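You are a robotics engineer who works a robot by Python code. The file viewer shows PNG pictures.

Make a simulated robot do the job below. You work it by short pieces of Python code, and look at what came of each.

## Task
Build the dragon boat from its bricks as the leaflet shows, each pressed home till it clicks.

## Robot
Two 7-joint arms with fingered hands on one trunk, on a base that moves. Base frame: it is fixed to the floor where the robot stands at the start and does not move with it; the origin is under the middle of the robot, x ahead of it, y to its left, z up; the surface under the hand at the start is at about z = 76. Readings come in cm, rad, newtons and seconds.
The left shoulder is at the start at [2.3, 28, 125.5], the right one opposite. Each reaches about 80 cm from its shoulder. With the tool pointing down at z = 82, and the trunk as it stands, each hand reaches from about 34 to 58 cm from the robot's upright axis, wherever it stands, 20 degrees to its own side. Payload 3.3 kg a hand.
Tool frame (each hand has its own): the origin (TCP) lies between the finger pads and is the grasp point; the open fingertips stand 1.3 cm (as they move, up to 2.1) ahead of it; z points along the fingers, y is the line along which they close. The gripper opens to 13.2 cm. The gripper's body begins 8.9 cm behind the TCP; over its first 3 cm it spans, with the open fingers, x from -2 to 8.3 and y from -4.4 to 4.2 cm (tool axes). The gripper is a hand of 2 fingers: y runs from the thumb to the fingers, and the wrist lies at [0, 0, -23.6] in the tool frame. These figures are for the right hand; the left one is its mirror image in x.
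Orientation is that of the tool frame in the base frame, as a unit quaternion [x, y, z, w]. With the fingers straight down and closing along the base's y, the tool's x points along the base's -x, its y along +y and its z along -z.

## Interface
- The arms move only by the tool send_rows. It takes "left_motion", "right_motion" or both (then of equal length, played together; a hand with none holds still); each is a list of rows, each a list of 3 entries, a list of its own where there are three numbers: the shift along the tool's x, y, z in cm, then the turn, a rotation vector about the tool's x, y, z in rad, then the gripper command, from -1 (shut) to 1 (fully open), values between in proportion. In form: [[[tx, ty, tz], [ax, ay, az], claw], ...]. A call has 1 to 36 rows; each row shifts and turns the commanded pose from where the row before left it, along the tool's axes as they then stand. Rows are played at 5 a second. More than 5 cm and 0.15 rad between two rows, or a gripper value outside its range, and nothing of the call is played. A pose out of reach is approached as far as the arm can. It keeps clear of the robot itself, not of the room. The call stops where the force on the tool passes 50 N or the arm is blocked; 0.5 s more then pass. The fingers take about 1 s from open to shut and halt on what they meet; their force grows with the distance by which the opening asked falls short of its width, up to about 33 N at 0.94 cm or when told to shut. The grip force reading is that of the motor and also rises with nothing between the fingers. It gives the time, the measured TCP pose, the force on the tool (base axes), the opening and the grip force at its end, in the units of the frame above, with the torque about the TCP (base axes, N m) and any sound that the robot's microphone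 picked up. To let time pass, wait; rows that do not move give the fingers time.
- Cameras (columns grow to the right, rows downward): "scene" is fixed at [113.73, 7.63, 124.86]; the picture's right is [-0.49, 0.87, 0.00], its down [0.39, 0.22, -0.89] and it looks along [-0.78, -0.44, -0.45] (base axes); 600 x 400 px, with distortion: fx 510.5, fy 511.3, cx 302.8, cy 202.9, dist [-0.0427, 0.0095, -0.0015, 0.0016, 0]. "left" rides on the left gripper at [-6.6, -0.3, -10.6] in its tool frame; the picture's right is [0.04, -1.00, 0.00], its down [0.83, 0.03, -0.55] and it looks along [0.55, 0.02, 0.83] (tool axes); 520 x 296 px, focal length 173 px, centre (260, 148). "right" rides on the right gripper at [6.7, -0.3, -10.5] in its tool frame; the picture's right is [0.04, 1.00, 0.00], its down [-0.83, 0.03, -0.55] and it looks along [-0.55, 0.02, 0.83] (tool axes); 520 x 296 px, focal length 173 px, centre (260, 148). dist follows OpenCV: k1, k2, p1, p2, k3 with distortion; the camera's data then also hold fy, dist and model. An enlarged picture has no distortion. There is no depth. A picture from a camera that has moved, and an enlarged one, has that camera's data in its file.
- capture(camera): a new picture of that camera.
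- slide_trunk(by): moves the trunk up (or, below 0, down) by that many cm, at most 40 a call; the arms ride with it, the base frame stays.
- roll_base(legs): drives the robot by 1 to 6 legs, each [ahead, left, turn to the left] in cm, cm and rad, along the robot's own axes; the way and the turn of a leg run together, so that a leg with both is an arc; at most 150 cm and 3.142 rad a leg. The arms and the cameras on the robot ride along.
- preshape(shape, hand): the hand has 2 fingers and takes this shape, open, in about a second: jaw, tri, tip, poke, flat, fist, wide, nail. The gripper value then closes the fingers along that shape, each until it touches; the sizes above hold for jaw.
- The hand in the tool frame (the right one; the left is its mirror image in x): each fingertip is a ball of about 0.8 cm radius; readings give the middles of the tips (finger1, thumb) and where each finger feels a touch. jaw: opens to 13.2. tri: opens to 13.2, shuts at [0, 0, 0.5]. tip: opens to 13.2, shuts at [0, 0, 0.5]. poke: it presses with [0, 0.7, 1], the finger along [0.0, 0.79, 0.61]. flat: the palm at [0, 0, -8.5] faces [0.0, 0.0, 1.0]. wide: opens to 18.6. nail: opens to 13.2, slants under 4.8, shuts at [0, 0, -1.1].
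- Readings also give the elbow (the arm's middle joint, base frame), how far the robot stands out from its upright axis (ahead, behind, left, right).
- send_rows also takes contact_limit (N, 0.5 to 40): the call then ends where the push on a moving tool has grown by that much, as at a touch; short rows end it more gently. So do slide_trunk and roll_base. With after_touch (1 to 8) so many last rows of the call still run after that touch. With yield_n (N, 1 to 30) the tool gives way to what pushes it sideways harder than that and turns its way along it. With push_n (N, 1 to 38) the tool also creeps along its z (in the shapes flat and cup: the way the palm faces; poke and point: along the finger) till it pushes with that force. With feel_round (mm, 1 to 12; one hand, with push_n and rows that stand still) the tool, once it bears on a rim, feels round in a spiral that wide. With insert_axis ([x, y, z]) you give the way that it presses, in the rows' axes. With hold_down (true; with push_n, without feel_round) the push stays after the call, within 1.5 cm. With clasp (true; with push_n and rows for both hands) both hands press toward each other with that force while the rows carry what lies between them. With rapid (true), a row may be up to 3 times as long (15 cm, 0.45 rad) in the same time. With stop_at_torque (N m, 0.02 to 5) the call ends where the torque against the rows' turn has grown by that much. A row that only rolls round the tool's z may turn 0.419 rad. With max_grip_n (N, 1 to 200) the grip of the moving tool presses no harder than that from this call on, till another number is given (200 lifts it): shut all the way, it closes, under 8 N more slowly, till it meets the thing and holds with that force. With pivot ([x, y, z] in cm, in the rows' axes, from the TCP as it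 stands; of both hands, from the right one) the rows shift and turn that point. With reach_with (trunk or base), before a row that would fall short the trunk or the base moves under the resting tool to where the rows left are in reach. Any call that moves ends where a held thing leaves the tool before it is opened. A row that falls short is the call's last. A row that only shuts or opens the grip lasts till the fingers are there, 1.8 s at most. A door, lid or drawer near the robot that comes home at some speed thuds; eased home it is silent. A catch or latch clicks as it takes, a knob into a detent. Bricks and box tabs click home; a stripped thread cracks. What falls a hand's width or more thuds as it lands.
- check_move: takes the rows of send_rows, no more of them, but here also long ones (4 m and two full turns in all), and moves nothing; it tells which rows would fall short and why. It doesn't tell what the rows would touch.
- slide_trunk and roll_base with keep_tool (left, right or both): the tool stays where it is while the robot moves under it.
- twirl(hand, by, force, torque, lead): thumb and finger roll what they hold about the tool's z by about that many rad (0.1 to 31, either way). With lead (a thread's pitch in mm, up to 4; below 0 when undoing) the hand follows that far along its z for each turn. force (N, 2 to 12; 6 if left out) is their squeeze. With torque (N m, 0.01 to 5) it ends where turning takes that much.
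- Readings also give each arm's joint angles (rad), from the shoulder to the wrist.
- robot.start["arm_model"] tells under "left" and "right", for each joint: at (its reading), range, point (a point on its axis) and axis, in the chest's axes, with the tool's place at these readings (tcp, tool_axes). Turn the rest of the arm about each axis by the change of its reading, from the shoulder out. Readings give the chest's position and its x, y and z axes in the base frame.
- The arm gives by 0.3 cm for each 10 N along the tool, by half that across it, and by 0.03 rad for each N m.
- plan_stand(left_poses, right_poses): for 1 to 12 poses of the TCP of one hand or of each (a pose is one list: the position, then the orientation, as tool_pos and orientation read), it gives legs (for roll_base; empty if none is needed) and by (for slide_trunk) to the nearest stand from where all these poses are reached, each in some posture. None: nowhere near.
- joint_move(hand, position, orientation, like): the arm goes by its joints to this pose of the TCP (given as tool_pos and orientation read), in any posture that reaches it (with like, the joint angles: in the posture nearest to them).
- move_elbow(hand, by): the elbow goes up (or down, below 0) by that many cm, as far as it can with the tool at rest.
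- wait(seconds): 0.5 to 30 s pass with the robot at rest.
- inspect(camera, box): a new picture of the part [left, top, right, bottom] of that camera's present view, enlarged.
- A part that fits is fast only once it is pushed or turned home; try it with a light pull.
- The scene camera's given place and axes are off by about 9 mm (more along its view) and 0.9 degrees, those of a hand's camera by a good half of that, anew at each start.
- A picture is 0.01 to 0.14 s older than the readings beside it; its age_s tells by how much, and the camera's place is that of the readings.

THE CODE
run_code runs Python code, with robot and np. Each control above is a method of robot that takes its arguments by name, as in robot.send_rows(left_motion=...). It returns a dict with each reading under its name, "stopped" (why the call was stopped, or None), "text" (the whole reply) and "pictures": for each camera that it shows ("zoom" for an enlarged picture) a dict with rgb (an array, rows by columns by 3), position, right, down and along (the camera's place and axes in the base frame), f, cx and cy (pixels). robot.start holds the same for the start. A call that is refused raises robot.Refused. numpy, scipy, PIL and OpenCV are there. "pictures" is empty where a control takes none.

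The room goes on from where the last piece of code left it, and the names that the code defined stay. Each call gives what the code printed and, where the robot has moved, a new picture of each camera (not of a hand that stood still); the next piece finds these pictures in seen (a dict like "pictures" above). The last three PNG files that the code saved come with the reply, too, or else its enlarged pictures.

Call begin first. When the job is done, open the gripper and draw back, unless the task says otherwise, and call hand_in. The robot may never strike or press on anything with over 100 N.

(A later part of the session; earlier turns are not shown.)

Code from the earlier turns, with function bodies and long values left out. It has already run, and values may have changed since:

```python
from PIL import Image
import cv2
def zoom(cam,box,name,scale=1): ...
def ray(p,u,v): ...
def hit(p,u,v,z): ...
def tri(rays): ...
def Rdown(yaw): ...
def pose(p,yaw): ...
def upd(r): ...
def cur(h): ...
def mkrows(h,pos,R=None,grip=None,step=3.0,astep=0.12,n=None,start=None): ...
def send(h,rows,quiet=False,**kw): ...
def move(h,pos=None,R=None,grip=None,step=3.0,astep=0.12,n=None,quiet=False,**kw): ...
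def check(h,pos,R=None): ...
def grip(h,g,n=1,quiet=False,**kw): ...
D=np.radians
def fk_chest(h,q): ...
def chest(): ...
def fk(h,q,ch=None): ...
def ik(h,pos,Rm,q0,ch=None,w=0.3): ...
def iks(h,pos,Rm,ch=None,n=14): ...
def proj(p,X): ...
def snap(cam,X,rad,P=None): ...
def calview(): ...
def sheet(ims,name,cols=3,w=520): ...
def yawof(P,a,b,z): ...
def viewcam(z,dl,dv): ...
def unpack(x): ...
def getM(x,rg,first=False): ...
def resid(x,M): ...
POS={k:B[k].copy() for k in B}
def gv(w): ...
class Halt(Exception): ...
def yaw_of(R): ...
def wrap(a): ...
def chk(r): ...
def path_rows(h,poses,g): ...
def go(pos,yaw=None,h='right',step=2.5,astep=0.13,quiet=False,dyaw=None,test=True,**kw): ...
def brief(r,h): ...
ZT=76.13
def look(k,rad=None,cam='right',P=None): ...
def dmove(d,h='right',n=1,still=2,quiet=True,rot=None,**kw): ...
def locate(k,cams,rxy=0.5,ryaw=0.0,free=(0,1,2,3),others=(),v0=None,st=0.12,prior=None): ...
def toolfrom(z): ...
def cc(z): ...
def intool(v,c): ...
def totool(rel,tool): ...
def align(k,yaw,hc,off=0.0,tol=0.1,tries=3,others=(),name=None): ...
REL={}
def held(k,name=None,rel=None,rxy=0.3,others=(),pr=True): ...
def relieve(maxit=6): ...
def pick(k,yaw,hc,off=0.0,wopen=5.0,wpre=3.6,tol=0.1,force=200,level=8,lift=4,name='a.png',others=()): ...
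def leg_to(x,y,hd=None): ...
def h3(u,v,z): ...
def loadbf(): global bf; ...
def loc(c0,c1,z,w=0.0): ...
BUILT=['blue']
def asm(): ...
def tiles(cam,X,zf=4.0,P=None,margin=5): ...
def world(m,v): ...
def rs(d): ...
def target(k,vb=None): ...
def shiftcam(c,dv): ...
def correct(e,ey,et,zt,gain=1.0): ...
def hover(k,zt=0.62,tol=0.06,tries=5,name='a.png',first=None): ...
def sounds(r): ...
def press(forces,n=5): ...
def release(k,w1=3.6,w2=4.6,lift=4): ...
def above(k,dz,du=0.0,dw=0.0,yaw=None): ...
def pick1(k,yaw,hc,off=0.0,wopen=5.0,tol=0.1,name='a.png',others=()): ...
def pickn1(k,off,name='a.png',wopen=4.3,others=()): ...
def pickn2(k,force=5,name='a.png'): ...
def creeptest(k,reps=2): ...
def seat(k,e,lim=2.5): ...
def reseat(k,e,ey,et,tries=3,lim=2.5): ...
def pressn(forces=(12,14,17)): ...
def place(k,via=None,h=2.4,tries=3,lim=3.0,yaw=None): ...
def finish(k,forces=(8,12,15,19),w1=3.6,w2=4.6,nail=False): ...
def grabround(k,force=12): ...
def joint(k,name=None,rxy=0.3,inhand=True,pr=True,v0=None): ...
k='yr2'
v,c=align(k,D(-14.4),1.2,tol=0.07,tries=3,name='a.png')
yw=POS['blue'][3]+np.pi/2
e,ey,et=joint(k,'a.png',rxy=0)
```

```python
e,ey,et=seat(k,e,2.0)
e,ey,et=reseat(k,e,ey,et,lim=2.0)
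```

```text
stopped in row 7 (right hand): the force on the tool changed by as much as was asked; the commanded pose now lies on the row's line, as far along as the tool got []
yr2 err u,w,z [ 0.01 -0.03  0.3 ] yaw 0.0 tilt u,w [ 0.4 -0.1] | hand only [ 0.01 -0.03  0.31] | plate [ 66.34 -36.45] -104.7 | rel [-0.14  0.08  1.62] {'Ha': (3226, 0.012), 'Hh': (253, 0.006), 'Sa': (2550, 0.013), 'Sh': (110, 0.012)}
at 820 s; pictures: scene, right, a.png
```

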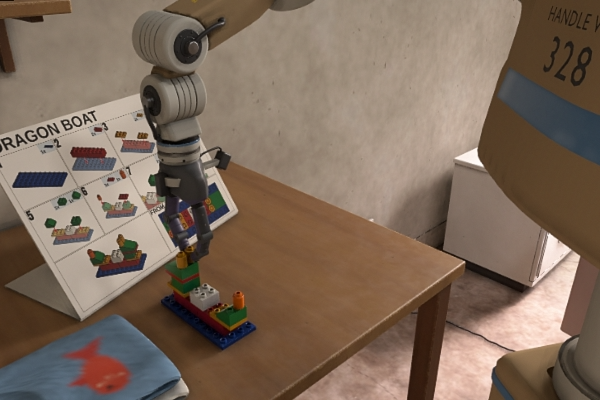

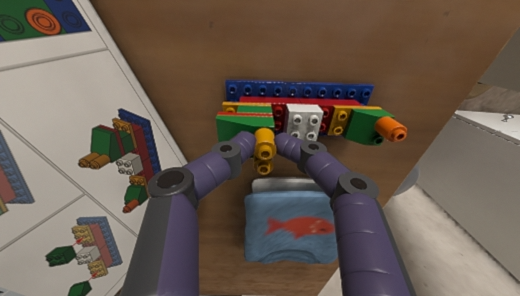

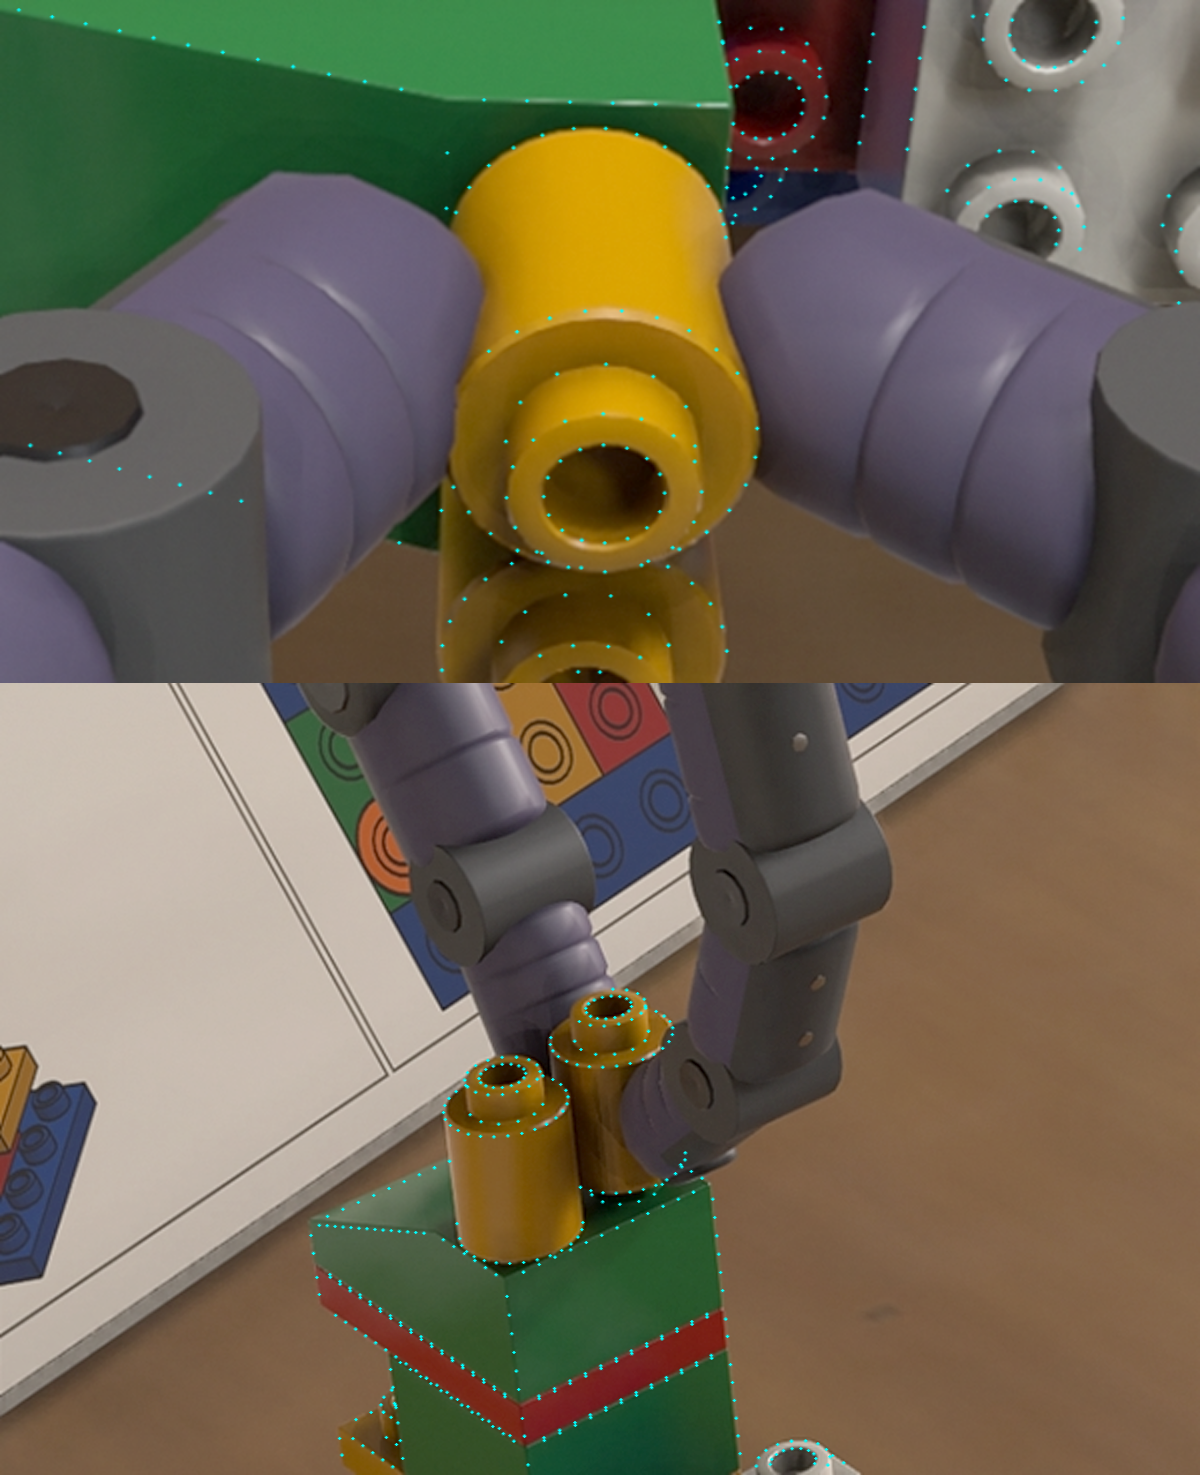

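```python
finish(k,(3,4.5,6,7.5),2.0,3.2)
```

```text
r t 820.8 [ 64.41 -40.17  85.76] yaw -14.59 tilt [-0.  -0.2] F [1.0, -0.5, 2.4] w 1.03 gf 12.2  {'right_mean force': [0.23, -0.33, 2.25], 'right_touch': [[-0.03, 0.94, 0.44], [-0.06, -0.71, 0.49]]}
r t 822.0 [ 64.35 -40.11  85.57] yaw -14.59 tilt [-0.  -0.2] F [0.5, -0.6, 2.5] w 1.03 gf 11.9  {'right_mean force': [-0.2, -0.13, 2.91], 'right_touch': [[-0.03, 0.86, 0.48], [-0.14, -0.73, 0.49]]}
r t 823.2 [ 64.47 -40.02  85.41] yaw -14.59 tilt [-0.  -0.2] F [-0.1, 0.5, 5.0] w 1.03 gf 11.8  {'right_mean force': [0.07, 0.13, 3.65], 'right_touch': [[-0.06, 0.83, 0.52], [-0.11, -0.67, 0.47]], 'heard': 'click'}
SOUND ['heard: click']
yr2 err u,w,z [ 0.01 -0.02 -0.01] yaw 0.0 tilt u,w [0.5 0.1] | hand only [ 0.01  0.   -0.03] | plate [ 66.33 -36.44] -104.7 | rel [-0.15  0.09  1.57] {'Ha': (3000, 0.011), 'Hh': (252, 0.007), 'Sa': (2603, 0.013), 'Sh': (113, 0.013)}
  relieved, Fz 1.91
r t 828.6 [ 64.34 -40.1   89.25] yaw -14.59 tilt [-0.  -0.2] F [-0.3, -0.2, -0.3] w 3.09 gf 0.1  {'right_mean force': [0.47, -0.1, 0.04]}
yr2 err u,w,z [ 0.01 -0.02 -0.  ] yaw 0.0 tilt u,w [ 0.4 -0. ] | hand only [ 0.01 -0.05  0.1 ] | plate [ 66.33 -36.44] -104.7 | rel  {'Ha': (2682, 0.012), 'Hh': (241, 0.009), 'Sa': (2605, 0.013), 'Sh': (130, 0.008)}
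at 829 s; pictures: scene, right, b.png
```

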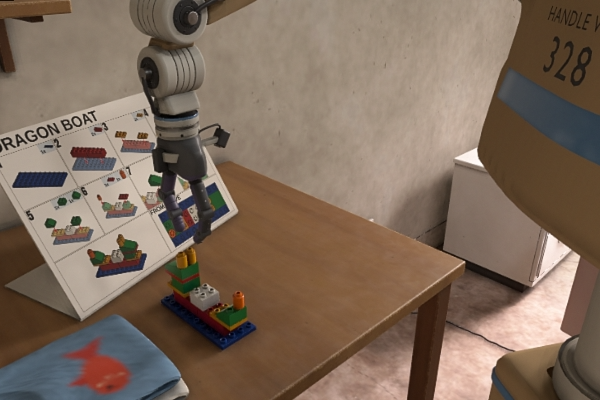

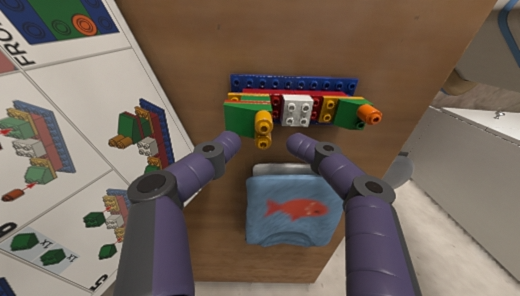

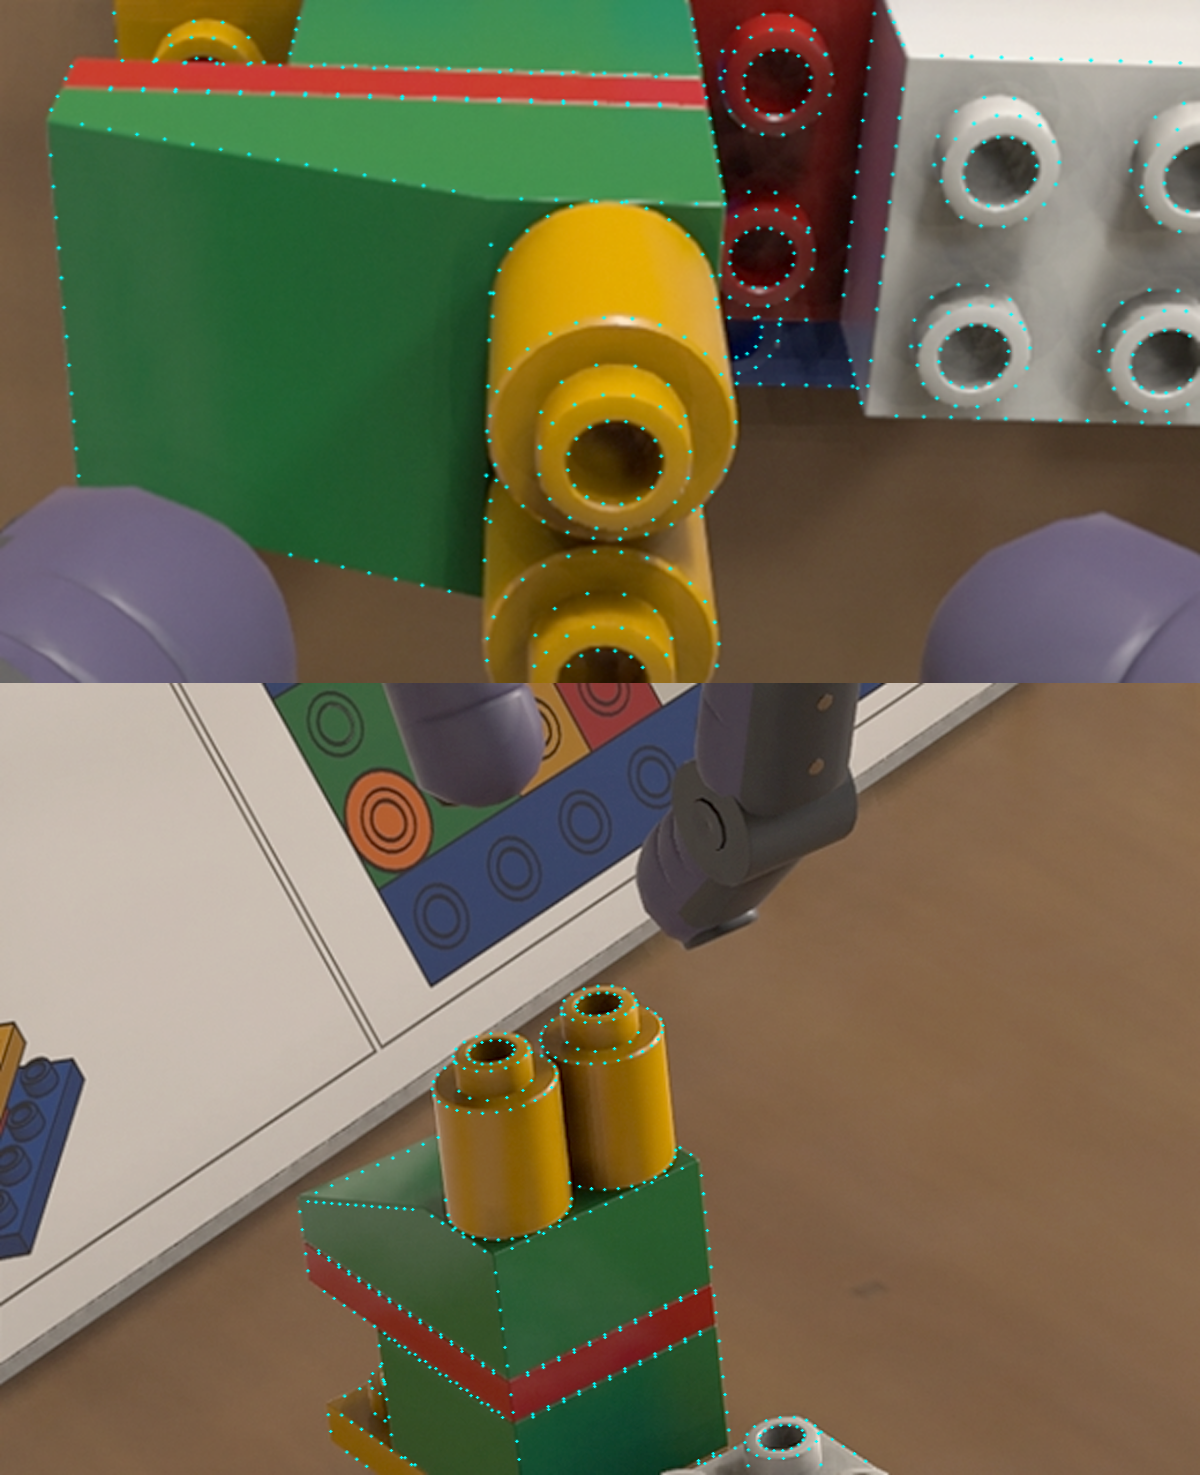

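```python
dmove([0,0,3],n=2,still=0)
go([54,-33,93],D(-14.6),quiet=True)
grip('right',1,max_grip_n=200,quiet=True)
r=go([51,-32,88],D(-14.6))
def z(cam,box):
    return robot.inspect(camera=cam,box=box)['pictures']['zoom']['rgb']
a=z('scene',[130,240,295,350]);b=z('scene',[70,215,175,285]);c=z('scene',[140,178,245,248])
Image.fromarray(cv2.resize(a,(1200,800),interpolation=cv2.INTER_CUBIC)).save('a.png')
Image.fromarray(np.vstack([cv2.resize(x,(1050,700),interpolation=cv2.INTER_CUBIC) for x in (b,c)])).save('b.png')
print(BUILT)
```

```text
r t 833.7 [ 50.83 -32.    87.84] yaw -14.59 tilt [-0.1  0. ] F [-0.3, -0.2, 0.4] w 13.24 gf 0.0  
['blue', 'red2', 'red1', 'yelA', 'yelB', 'white', 'slope2', 'green22', 'redpl', 'orange', 'slope3', 'yr1', 'yr2']
at 834 s; pictures: scene, right, a.png, b.png
```

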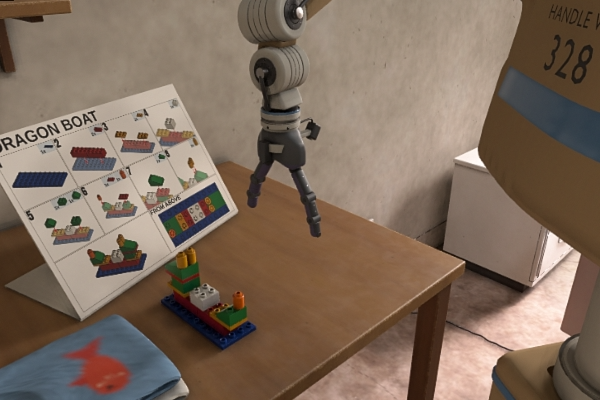

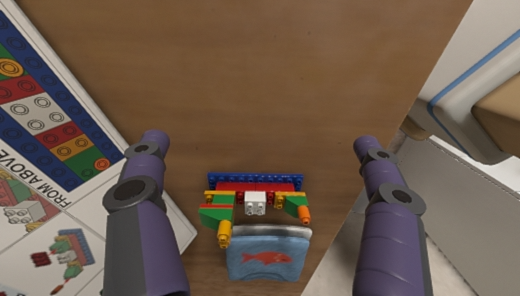

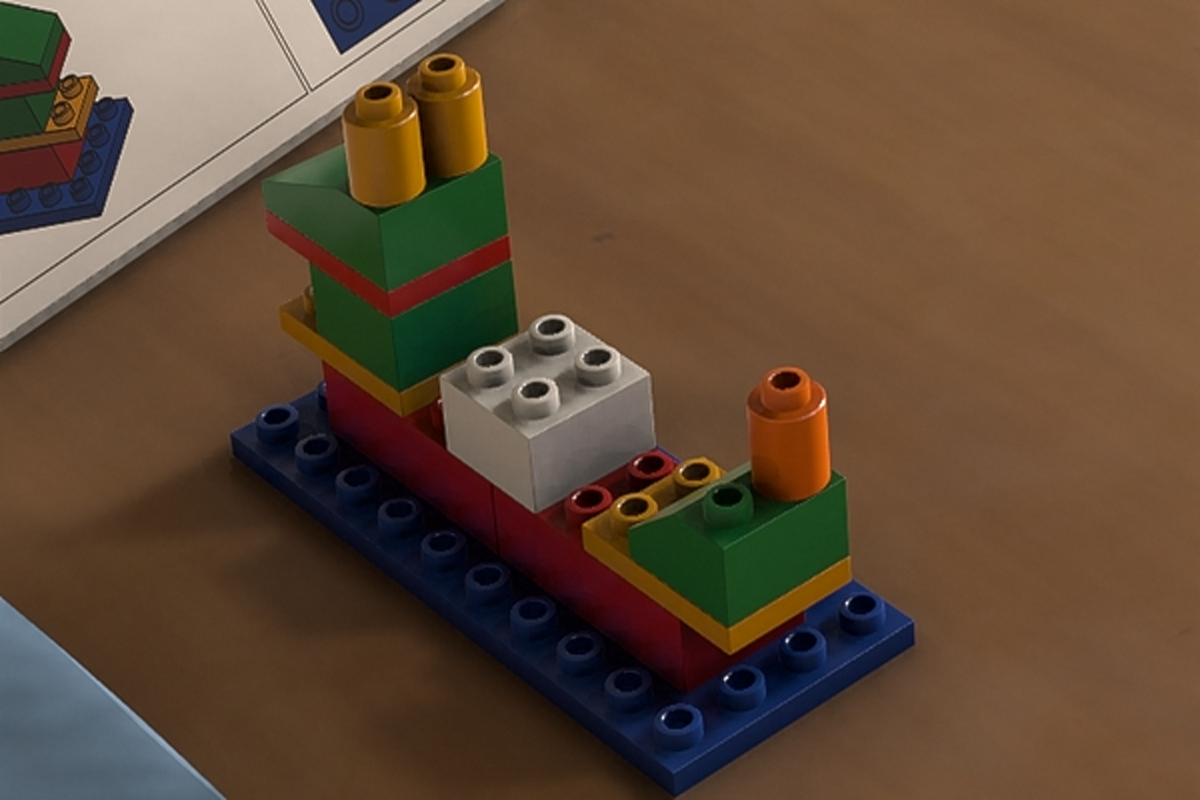

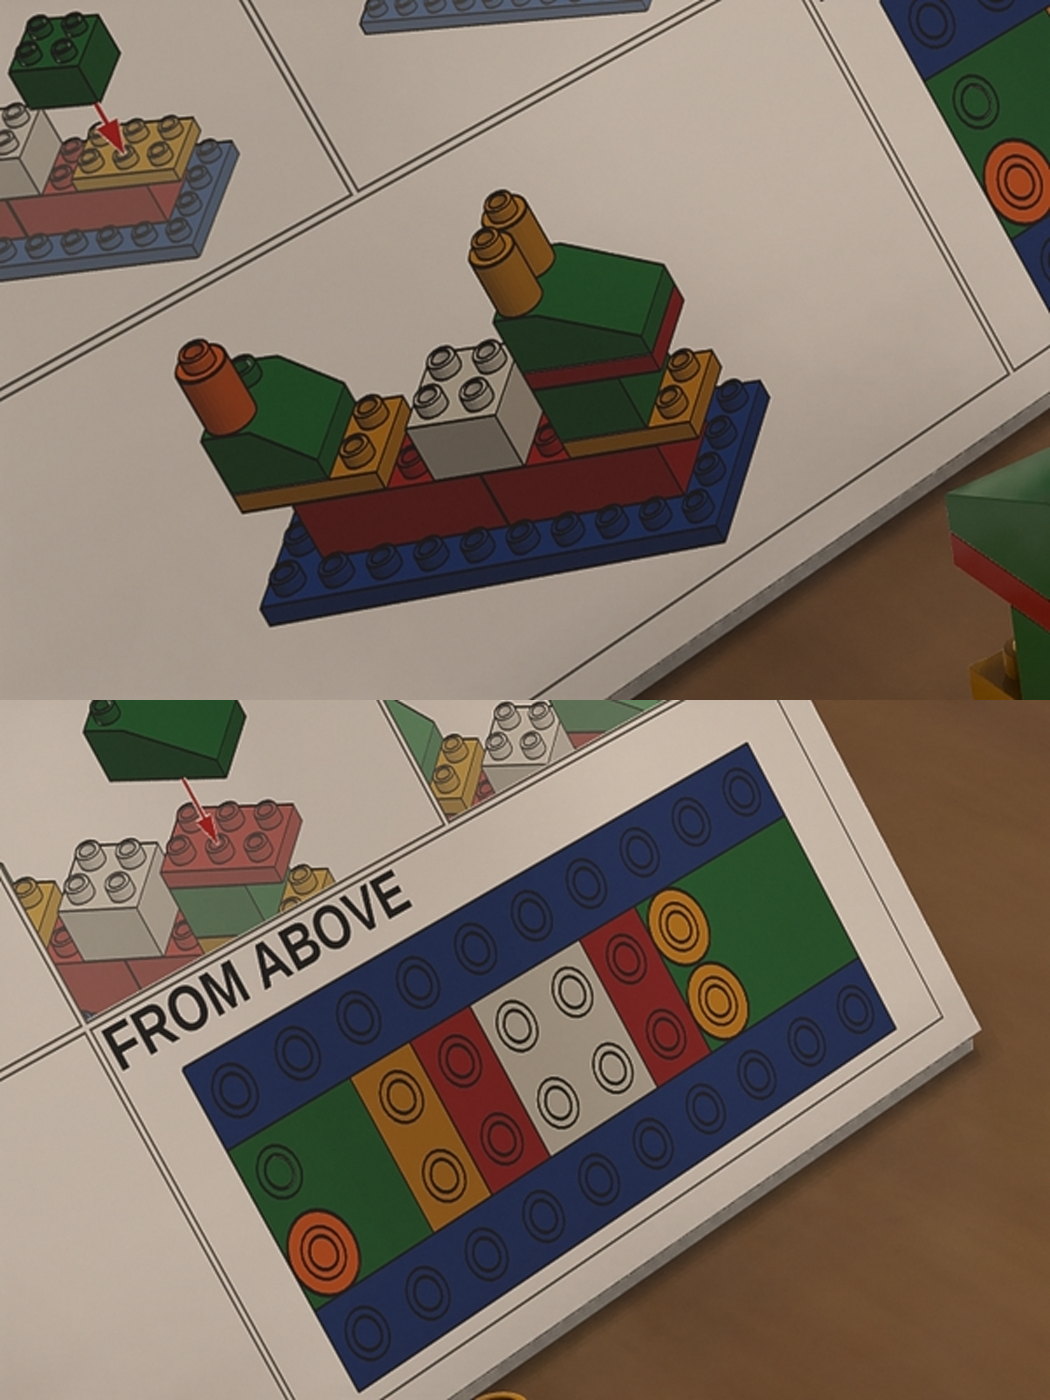

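```python
a=z('right',[165,160,345,262])
Image.fromarray(cv2.resize(cv2.rotate(a,cv2.ROTATE_180),(1300,740),interpolation=cv2.INTER_CUBIC)).save('a.png')
r=go([45,-26,102],D(-14.6))
r=robot.wait(seconds=3)
a=z('scene',[130,240,295,350]);Image.fromarray(cv2.resize(a,(900,600),interpolation=cv2.INTER_CUBIC)).save('b.png')
print(r['left_tool_pos'],r['left_width'],r['right_tool_pos'],r['right_width'],r.get('heard'))
```

```text
Traceback (most recent call last):
  File "code113", line 3, in <module>
    r=go([45,-26,102],D(-14.6))
  File "code24", line 29, in go
    if 'every row is in reach' not in t: raise Halt(t)
                                         ^^^^^^^^^^^^^
Halt: right hand would fall short: row 5, 6, 7 (row 5: joint 3, 5 at its end (1 is at the shoulder); short by 1.6 cm and 0.0 rad; another posture of the arm reaches the last pose; with reach_with the robot looks for a place from which the rows are in reach)
right fingertips at the last pose, as now bent (base frame): [[46.7, -18.7, 101.5], [43.0, -33.1, 101.5]]
at 834 s; pictures: scene, a.png
```

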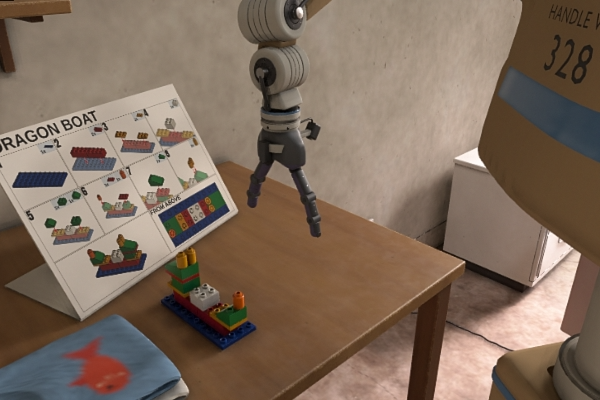

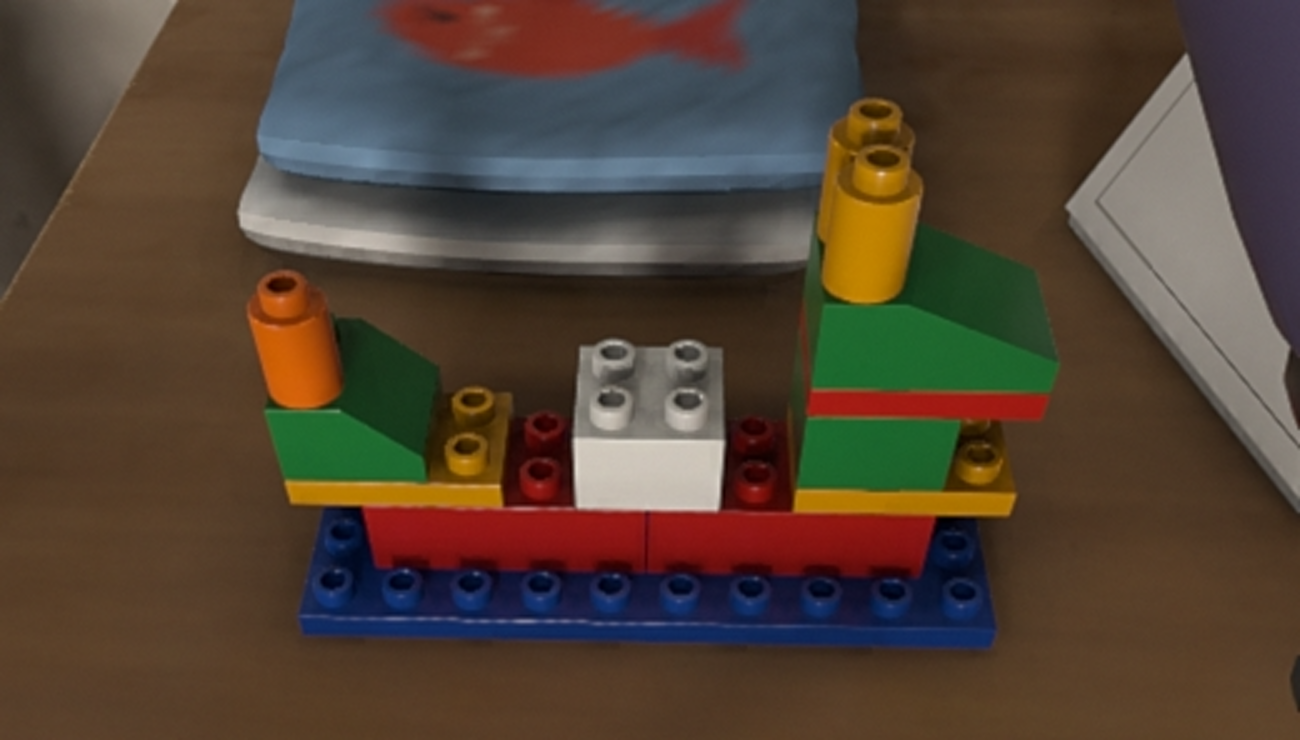

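```python
r=go([46,-31,95],D(-14.6),quiet=True)
r=robot.send_rows(left_motion=[[[0,0,0],[0,0,0],1]]*3);upd(r)
print(r['stopped'],r['left_ft_force'])
r=robot.wait(seconds=3)
a=z('scene',[130,240,295,350]);Image.fromarray(cv2.resize(a,(900,600),interpolation=cv2.INTER_CUBIC)).save('b.png')
print(r['left_tool_pos'],r['left_width'],r['right_tool_pos'],r['right_width'],r.get('heard'))
```

```text
None [-0.8, -0.2, -0.7]
[111.75, 25.21, 108.9] 13.12 [45.73, -30.95, 94.94] 13.24 None
at 840 s; pictures: scene, right, left, b.png
```

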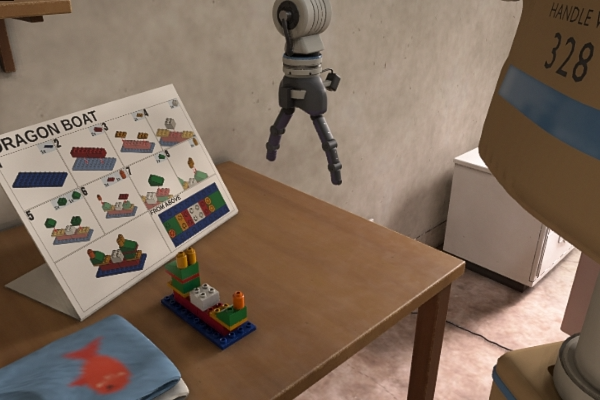

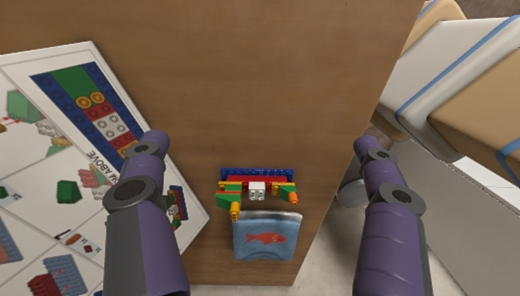

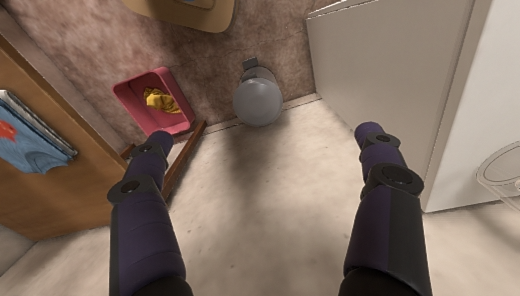

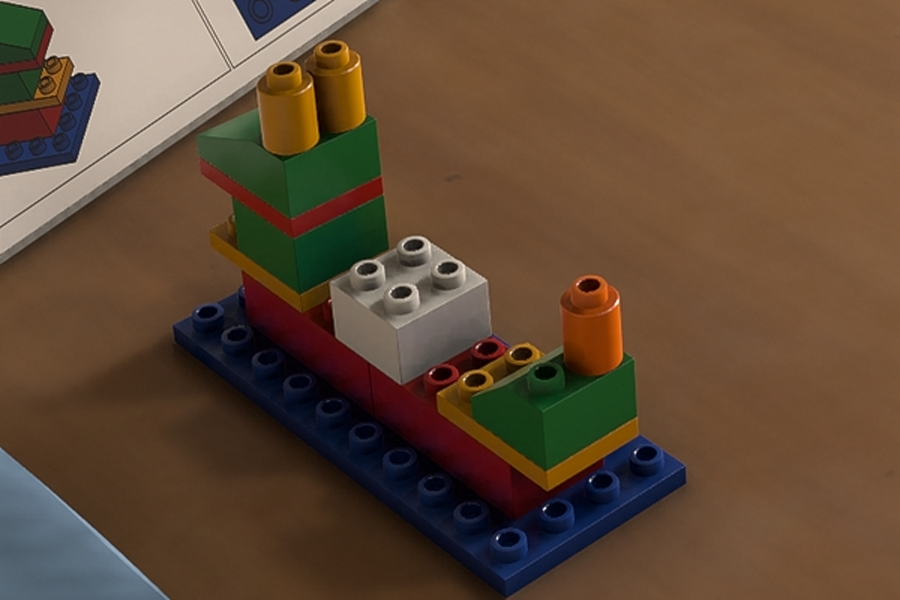

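Request:
hand_in()

```text
Handed in.
```

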